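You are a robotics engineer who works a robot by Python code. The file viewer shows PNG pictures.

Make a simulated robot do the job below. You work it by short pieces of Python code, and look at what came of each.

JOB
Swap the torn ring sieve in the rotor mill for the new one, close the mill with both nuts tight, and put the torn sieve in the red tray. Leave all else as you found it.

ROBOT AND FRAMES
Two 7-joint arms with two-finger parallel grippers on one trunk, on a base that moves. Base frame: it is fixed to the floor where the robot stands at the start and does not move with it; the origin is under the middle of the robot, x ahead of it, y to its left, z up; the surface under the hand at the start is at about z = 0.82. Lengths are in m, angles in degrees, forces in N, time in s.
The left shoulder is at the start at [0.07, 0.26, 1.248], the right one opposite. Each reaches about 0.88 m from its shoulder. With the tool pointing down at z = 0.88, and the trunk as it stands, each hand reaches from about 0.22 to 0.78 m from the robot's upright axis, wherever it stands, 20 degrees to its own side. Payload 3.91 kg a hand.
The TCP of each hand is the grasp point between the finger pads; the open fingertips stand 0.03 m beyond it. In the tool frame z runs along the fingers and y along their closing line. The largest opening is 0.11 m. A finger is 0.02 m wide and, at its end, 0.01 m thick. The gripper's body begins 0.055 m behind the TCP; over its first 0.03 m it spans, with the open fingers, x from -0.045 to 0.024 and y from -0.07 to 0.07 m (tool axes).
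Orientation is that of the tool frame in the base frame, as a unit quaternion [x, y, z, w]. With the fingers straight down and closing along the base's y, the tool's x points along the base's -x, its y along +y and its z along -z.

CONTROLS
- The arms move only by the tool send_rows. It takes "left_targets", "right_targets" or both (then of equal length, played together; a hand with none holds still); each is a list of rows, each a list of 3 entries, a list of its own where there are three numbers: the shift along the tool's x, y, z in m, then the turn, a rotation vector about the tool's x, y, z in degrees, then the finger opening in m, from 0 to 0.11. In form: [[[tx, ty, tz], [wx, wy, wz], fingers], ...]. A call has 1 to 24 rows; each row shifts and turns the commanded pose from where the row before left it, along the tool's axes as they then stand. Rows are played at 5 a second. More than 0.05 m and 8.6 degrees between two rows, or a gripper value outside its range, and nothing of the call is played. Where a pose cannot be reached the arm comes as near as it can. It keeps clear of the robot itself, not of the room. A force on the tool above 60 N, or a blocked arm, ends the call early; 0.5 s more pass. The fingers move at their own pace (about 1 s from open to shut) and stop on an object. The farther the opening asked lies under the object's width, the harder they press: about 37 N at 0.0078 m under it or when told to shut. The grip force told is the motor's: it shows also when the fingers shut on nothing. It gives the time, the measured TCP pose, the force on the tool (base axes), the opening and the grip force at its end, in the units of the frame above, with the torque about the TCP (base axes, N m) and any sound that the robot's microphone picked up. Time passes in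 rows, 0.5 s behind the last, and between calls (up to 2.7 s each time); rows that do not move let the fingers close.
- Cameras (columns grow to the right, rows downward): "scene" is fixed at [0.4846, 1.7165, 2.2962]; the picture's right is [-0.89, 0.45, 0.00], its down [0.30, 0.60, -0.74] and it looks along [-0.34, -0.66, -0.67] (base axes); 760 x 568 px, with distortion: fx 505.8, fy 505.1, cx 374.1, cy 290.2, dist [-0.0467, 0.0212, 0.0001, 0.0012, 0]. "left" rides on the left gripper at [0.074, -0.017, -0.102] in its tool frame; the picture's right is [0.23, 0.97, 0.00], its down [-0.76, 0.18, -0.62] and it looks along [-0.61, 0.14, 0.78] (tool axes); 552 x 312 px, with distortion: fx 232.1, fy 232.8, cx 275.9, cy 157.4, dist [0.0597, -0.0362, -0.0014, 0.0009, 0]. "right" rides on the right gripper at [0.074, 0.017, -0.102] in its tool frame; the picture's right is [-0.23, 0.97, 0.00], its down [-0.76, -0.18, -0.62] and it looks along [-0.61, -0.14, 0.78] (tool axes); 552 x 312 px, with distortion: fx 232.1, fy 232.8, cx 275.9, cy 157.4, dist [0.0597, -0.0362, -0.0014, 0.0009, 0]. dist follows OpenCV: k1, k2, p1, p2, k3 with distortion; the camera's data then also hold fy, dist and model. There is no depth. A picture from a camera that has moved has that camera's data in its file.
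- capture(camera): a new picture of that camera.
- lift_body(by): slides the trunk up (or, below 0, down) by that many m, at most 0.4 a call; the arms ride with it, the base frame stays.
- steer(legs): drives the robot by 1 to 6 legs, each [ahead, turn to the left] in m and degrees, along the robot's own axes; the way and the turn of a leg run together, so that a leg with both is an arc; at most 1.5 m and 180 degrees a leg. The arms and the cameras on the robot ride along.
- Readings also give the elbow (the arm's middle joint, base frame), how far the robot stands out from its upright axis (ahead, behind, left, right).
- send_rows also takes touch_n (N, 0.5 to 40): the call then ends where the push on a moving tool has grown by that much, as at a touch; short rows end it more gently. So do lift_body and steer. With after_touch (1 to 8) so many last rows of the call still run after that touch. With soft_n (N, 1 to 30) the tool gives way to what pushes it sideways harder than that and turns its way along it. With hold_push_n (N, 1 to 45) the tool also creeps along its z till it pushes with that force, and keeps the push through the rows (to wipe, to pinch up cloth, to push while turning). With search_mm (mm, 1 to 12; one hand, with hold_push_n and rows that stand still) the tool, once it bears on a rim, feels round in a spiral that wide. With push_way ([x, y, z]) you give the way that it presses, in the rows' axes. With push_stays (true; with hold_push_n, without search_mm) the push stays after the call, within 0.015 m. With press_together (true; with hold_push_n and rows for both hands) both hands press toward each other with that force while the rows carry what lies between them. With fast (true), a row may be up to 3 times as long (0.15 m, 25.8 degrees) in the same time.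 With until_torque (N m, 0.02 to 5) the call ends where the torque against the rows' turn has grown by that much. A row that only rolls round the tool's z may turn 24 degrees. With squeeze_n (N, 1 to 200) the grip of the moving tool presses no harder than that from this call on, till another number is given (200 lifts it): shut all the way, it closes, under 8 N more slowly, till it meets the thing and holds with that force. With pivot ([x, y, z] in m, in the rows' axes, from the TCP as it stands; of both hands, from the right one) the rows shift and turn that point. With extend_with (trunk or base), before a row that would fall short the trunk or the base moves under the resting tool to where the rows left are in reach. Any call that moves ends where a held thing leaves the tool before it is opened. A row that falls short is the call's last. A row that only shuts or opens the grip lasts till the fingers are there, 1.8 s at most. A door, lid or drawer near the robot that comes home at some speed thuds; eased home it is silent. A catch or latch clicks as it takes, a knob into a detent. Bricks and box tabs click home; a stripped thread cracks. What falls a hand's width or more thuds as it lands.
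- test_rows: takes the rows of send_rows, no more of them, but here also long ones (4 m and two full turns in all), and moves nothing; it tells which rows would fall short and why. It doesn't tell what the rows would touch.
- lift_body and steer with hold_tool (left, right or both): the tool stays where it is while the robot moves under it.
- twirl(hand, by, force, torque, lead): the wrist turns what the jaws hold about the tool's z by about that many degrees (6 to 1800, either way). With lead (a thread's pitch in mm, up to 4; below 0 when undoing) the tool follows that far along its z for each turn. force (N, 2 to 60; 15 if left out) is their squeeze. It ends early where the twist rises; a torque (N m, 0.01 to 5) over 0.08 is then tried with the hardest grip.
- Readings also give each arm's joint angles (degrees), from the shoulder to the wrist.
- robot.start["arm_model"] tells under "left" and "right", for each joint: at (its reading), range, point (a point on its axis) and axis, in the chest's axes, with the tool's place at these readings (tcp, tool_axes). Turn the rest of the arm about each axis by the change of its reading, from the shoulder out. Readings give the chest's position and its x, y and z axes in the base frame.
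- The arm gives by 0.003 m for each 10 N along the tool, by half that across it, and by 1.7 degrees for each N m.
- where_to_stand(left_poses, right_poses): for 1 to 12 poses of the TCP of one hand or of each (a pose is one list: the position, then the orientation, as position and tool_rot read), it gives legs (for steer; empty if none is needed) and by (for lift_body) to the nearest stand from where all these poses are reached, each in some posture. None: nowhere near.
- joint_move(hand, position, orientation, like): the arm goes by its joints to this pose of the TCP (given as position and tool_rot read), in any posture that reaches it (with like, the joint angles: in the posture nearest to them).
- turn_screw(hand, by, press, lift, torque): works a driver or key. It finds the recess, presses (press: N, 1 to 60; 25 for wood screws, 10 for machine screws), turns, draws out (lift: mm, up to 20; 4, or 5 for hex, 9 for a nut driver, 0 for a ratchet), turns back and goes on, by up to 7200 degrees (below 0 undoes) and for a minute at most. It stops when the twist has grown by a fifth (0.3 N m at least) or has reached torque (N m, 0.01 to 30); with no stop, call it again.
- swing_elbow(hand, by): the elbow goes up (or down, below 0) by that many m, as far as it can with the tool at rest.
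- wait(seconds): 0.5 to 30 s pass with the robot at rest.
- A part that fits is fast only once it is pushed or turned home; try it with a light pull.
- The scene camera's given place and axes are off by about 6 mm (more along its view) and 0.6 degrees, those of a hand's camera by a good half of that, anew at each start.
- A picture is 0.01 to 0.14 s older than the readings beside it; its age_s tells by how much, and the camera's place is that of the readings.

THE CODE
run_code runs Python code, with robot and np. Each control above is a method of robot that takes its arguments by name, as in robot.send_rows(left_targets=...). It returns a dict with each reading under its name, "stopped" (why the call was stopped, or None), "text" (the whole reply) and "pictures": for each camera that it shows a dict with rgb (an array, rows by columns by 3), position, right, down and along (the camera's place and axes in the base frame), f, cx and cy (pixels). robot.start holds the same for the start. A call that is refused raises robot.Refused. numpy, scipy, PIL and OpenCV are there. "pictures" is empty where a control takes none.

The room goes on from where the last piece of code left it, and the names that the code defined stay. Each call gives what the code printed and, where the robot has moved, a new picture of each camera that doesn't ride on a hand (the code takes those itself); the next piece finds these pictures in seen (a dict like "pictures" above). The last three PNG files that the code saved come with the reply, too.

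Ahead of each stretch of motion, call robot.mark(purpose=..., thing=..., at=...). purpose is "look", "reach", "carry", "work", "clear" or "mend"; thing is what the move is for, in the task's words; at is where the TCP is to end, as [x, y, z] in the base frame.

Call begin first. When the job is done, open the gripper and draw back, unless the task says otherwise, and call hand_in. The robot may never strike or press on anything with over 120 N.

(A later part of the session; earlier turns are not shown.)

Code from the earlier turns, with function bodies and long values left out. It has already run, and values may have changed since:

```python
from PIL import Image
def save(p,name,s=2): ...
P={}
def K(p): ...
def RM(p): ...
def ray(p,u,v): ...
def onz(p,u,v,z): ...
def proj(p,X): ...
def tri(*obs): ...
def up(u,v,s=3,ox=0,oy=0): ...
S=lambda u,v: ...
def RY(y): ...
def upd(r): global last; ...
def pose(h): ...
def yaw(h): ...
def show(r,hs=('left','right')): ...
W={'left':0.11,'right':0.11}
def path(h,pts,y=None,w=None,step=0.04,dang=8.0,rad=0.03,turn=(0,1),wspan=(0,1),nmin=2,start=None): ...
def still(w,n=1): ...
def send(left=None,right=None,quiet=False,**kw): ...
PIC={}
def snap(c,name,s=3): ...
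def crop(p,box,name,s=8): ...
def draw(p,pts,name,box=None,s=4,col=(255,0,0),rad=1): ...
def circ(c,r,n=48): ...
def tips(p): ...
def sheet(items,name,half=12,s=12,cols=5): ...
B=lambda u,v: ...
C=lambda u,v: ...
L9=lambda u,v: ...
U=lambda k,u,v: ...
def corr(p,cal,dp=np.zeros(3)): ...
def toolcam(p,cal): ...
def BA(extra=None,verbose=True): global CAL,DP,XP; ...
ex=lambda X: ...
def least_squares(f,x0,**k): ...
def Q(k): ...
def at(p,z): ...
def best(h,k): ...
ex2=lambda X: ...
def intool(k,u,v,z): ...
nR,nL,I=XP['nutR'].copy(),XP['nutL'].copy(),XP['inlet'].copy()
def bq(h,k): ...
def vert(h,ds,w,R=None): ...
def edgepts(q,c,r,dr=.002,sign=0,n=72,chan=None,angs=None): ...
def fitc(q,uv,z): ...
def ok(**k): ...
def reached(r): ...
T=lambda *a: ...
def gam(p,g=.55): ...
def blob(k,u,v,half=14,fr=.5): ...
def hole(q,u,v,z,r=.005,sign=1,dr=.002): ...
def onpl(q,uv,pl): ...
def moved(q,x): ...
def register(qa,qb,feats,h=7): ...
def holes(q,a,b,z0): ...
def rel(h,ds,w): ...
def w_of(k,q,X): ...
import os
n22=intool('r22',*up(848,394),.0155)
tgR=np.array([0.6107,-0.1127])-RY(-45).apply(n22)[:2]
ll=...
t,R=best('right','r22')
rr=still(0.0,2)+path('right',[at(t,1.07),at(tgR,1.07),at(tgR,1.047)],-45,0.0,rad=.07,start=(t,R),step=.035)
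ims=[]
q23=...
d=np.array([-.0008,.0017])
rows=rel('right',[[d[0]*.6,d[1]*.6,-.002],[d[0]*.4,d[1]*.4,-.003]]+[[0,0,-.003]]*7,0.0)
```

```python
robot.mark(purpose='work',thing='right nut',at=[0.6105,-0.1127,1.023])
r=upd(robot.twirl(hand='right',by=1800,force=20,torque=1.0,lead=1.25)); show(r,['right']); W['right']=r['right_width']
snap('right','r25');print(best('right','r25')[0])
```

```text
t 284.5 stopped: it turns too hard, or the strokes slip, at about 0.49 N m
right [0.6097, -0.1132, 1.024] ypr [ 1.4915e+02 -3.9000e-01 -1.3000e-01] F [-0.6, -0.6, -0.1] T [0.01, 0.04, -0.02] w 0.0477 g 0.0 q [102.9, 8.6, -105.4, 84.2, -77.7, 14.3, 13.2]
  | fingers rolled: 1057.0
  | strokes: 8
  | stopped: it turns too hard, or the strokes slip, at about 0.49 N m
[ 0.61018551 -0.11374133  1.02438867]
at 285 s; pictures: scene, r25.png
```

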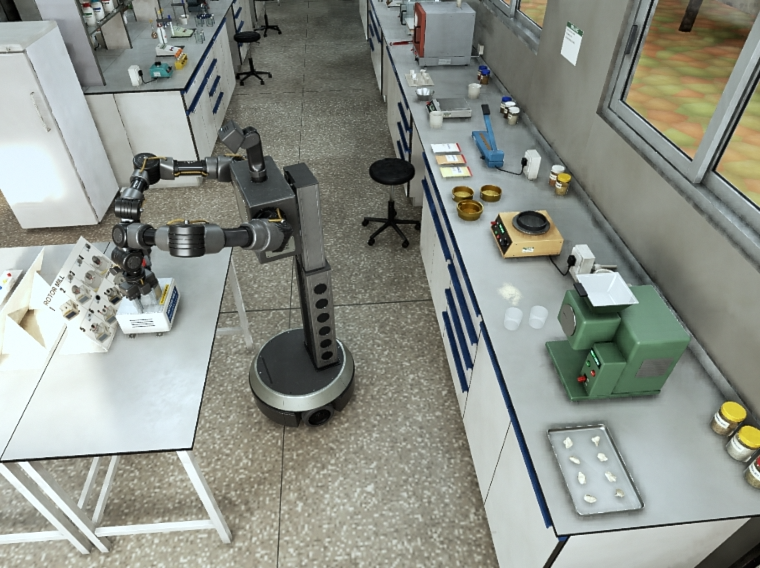

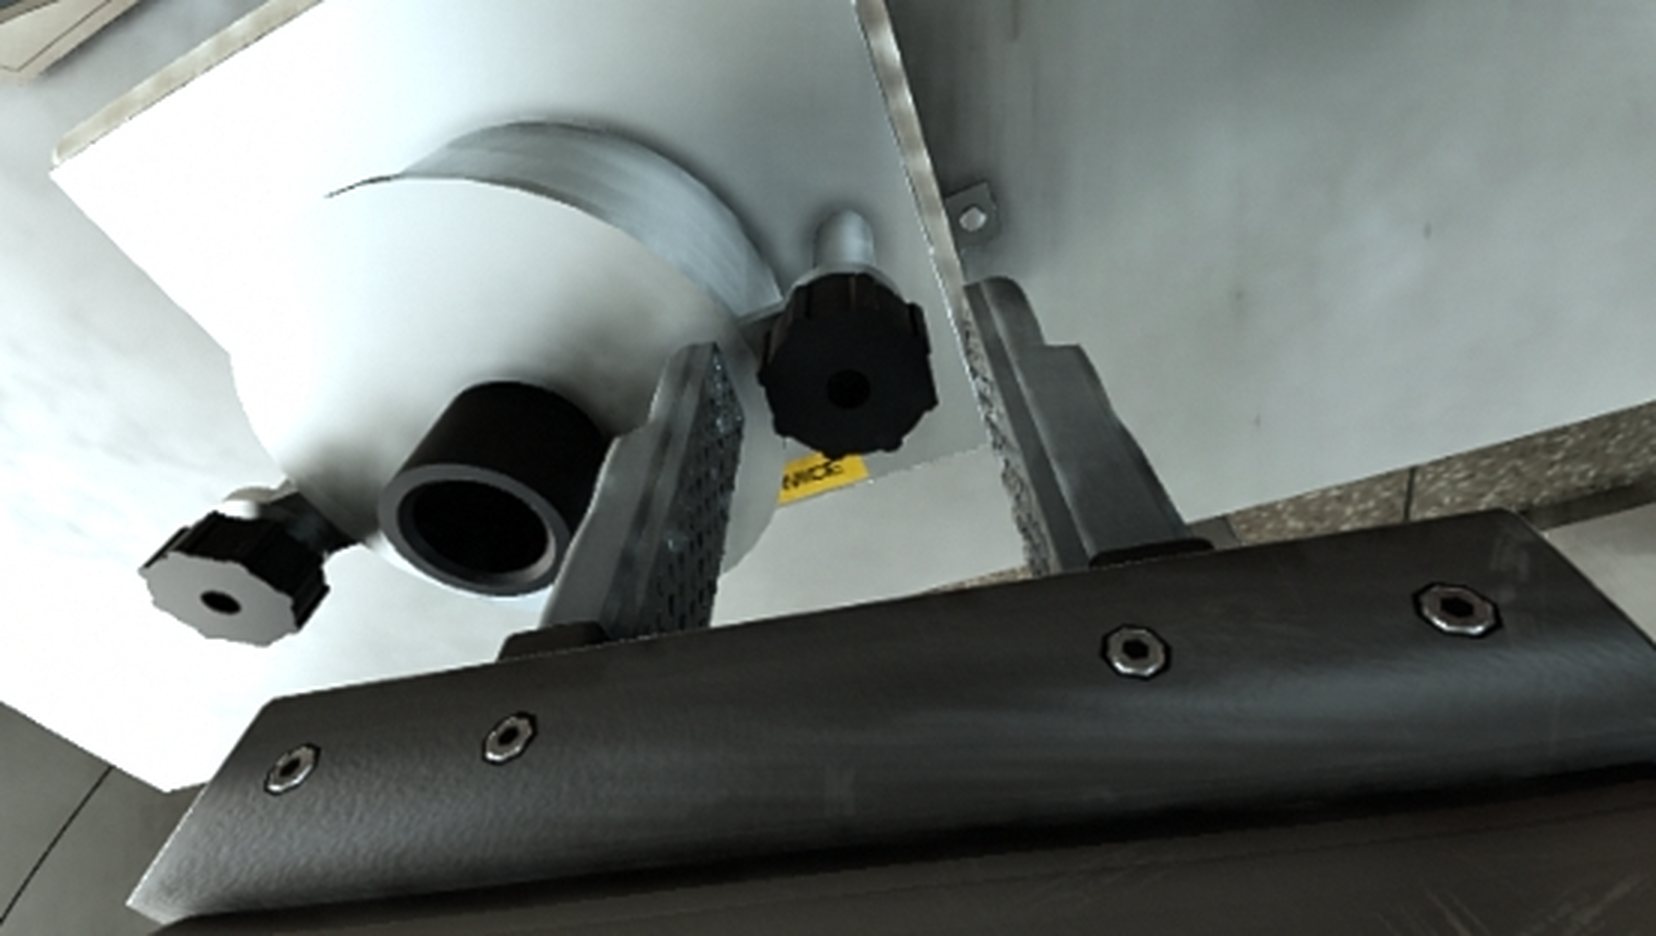

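```python
print([onz(Q('r25'),*up(848,389),z).round(4) for z in (1.007,1.008)],[onz(Q('r25'),*up(221,601),z).round(4) for z in (1.007,1.008)])
rows=still(0.0,1)+[[[0,0,0],[0,0,3.0],0.0]]*14
r=send(right=rows,squeeze_n=200,until_torque=0.7)
snap('right','r26');
```

```text
[array([ 0.6088, -0.1132,  1.007 ]), array([ 0.6093, -0.1136,  1.008 ])] [array([0.6712, 0.0401, 1.007 ]), array([0.6711, 0.0383, 1.008 ])]
t 288.9 stopped: stopped in row 10 (right hand): the torque grew by the amount asked; the commanded pose is now the measured one
right [0.6095, -0.1136, 1.0239] ypr [125.23  -0.26   0.  ] F [-2.5, -0.1, 1.4] T [0.17, -0.23, -0.07] w 0.0284 g 36.5 q [106.5, 7.7, -112.2, 85.9, -71.0, 17.9, 39.7]
  | right joints allow a turn about the tool's z of: [130.0, -230.0]
  | stopped in row 10 (right hand): the torque grew by the amount asked; the commanded pose is now the measured one
at 289 s; pictures: scene, r26.png
```

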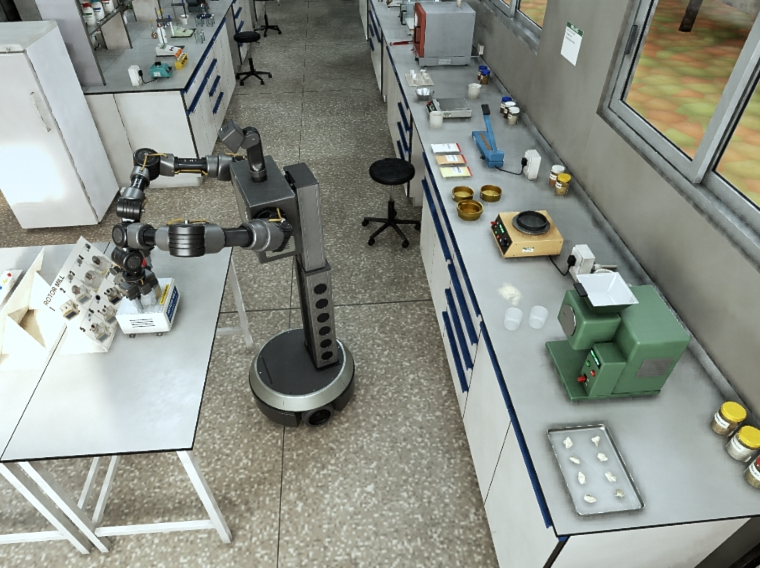

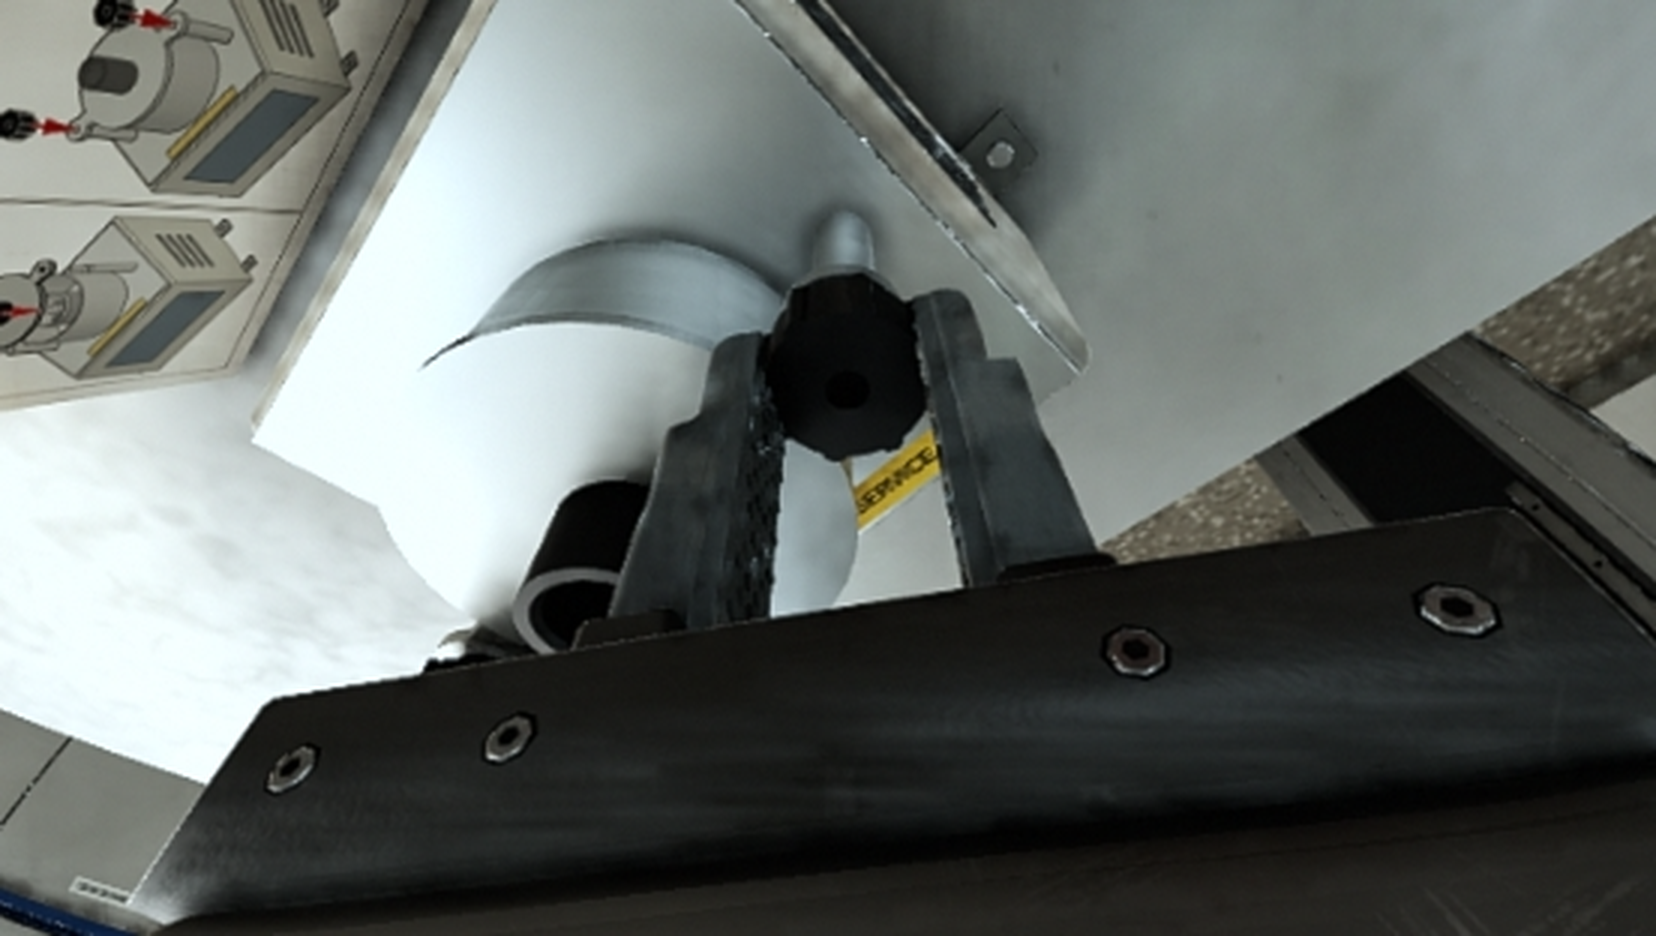

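```python
t,R=best('right','r26'); W['right']=0.048
rr=still(0.048,2)+vert('right',[.008,.016],0.048)+path('right',[at(t,1.10),(0.57,-0.27,1.14)],None,0.11,rad=.05,start=(t+[0,0,.024],R),step=.04,wspan=(.15,1))
ll=still(0.11,1)
robot.mark(purpose='clear',thing='rotor mill',at=[0.57,-0.27,1.14])
if ok(right_targets=rr):
    r=send(right=rr,left=ll)
    snap('right','r27'); s=robot.capture(camera='scene')['pictures']['scene']
    a=Image.fromarray(np.hstack([P['scene']['rgb'][200:400,0:250],s['rgb'][200:400,0:250]])).resize((2000,800),Image.LANCZOS);a.save('s.png')
```

```text
every row is in reach
t 292.2 stopped: None
left [0.6281, 0.2523, 1.1289] ypr [119.08   0.33   0.34] F [-0.3, 0.3, 0.9] T [0.0, 0.02, -0.01] w 0.1101 g 0.0 q [123.9, 30.5, -122.0, 94.4, -74.2, 27.9, -88.2]
right [0.5708, -0.2688, 1.1381] ypr [125.74  -0.16  -0.31] F [0.6, 0.9, 0.5] T [0.0, 0.01, -0.05] w 0.11 g 0.0 q [125.9, 28.7, -119.1, 102.7, -72.7, 28.0, 31.5]
  | left joints allow a turn about the tool's z of: [90.0, -260.0]
  | right joints allow a turn about the tool's z of: [140.0, -210.0]
at 292 s; pictures: scene, r27.png, s.png
```

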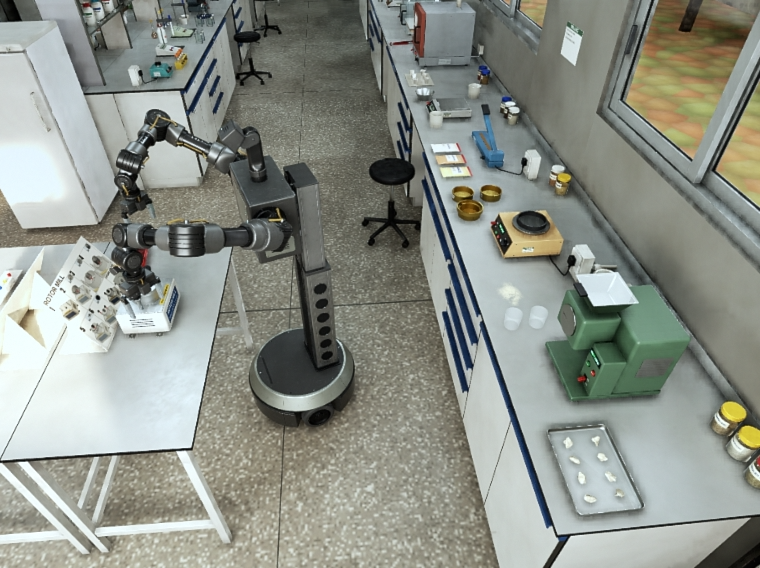

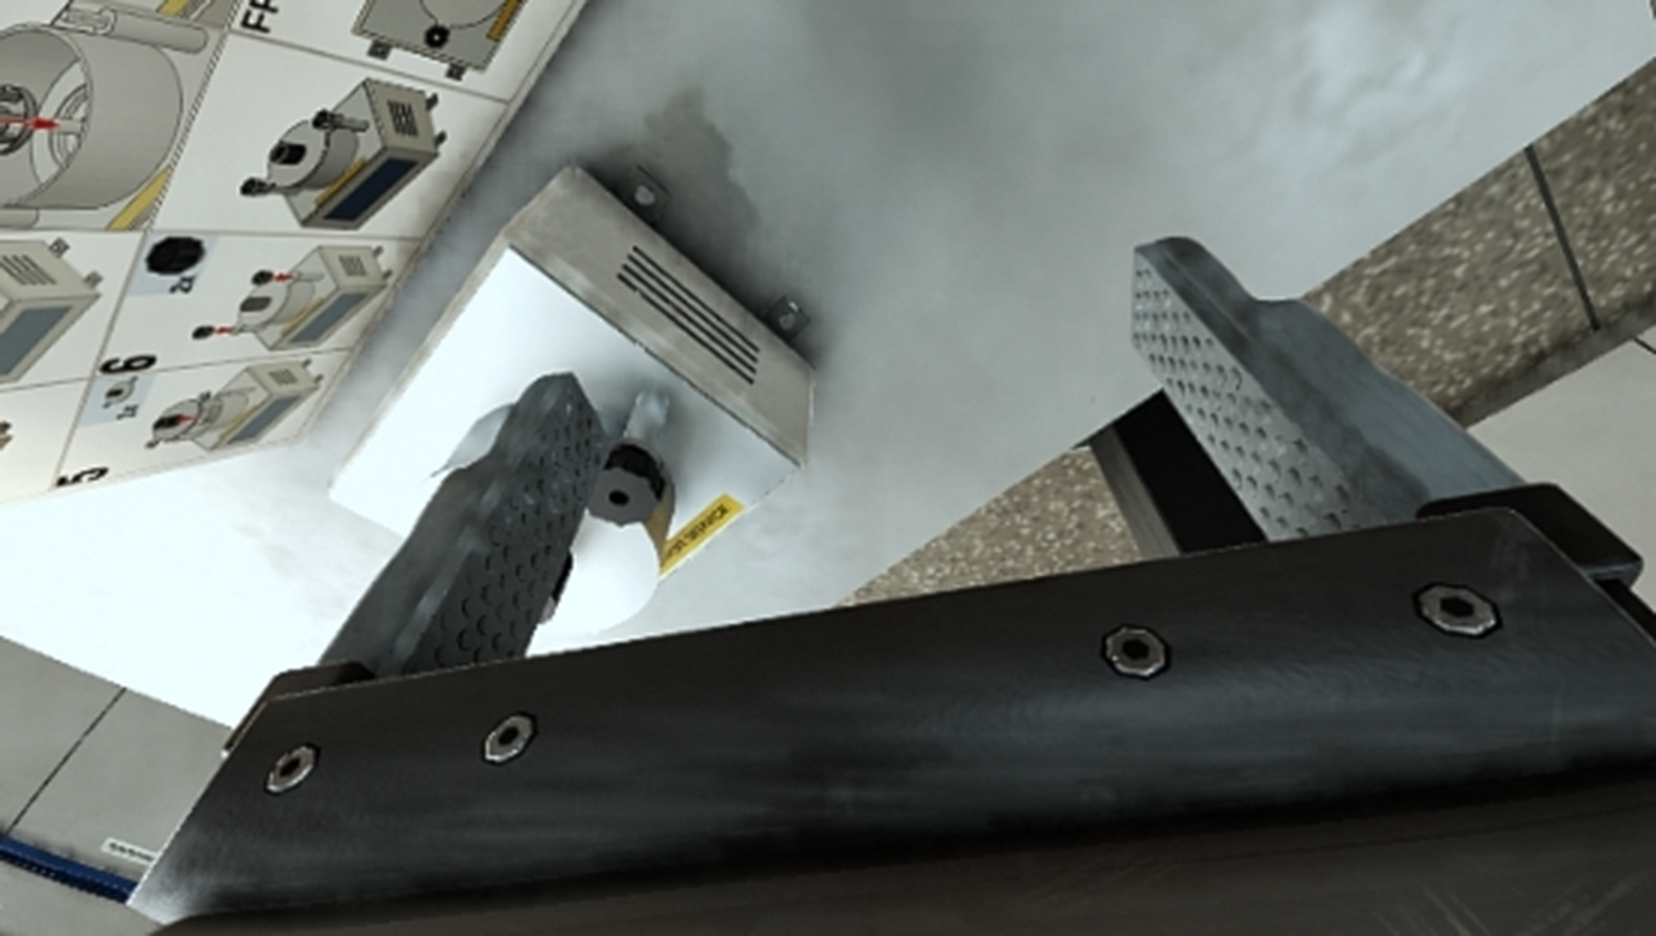

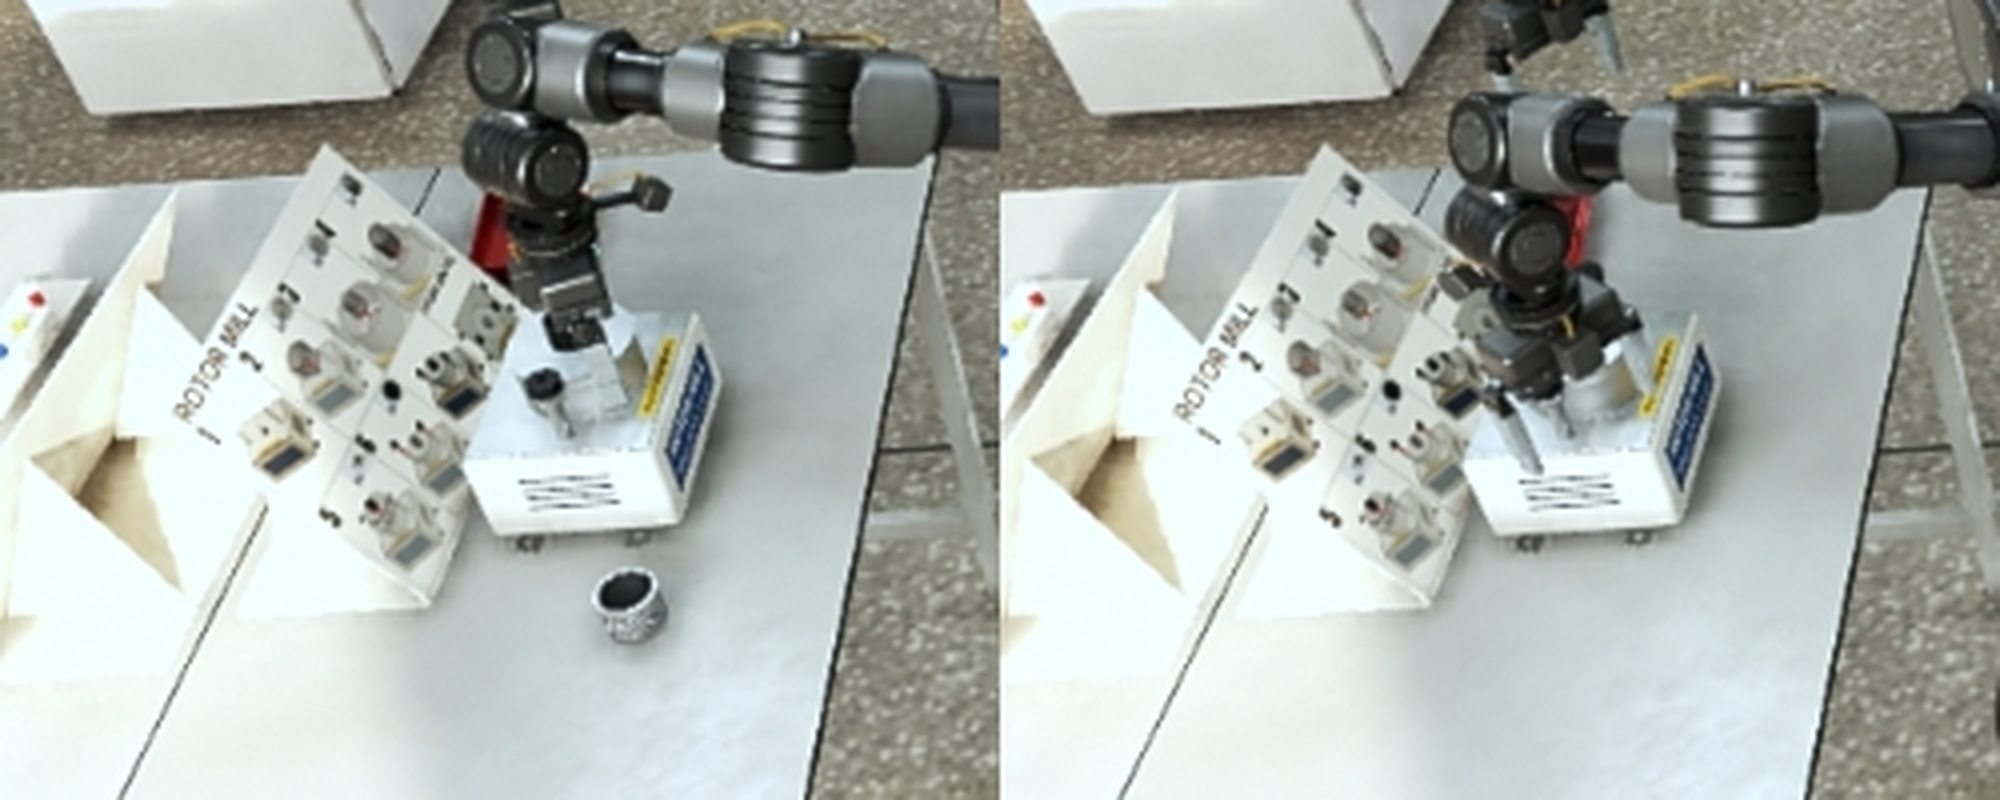

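Request:
hand_in()

```text
Handed in.
```

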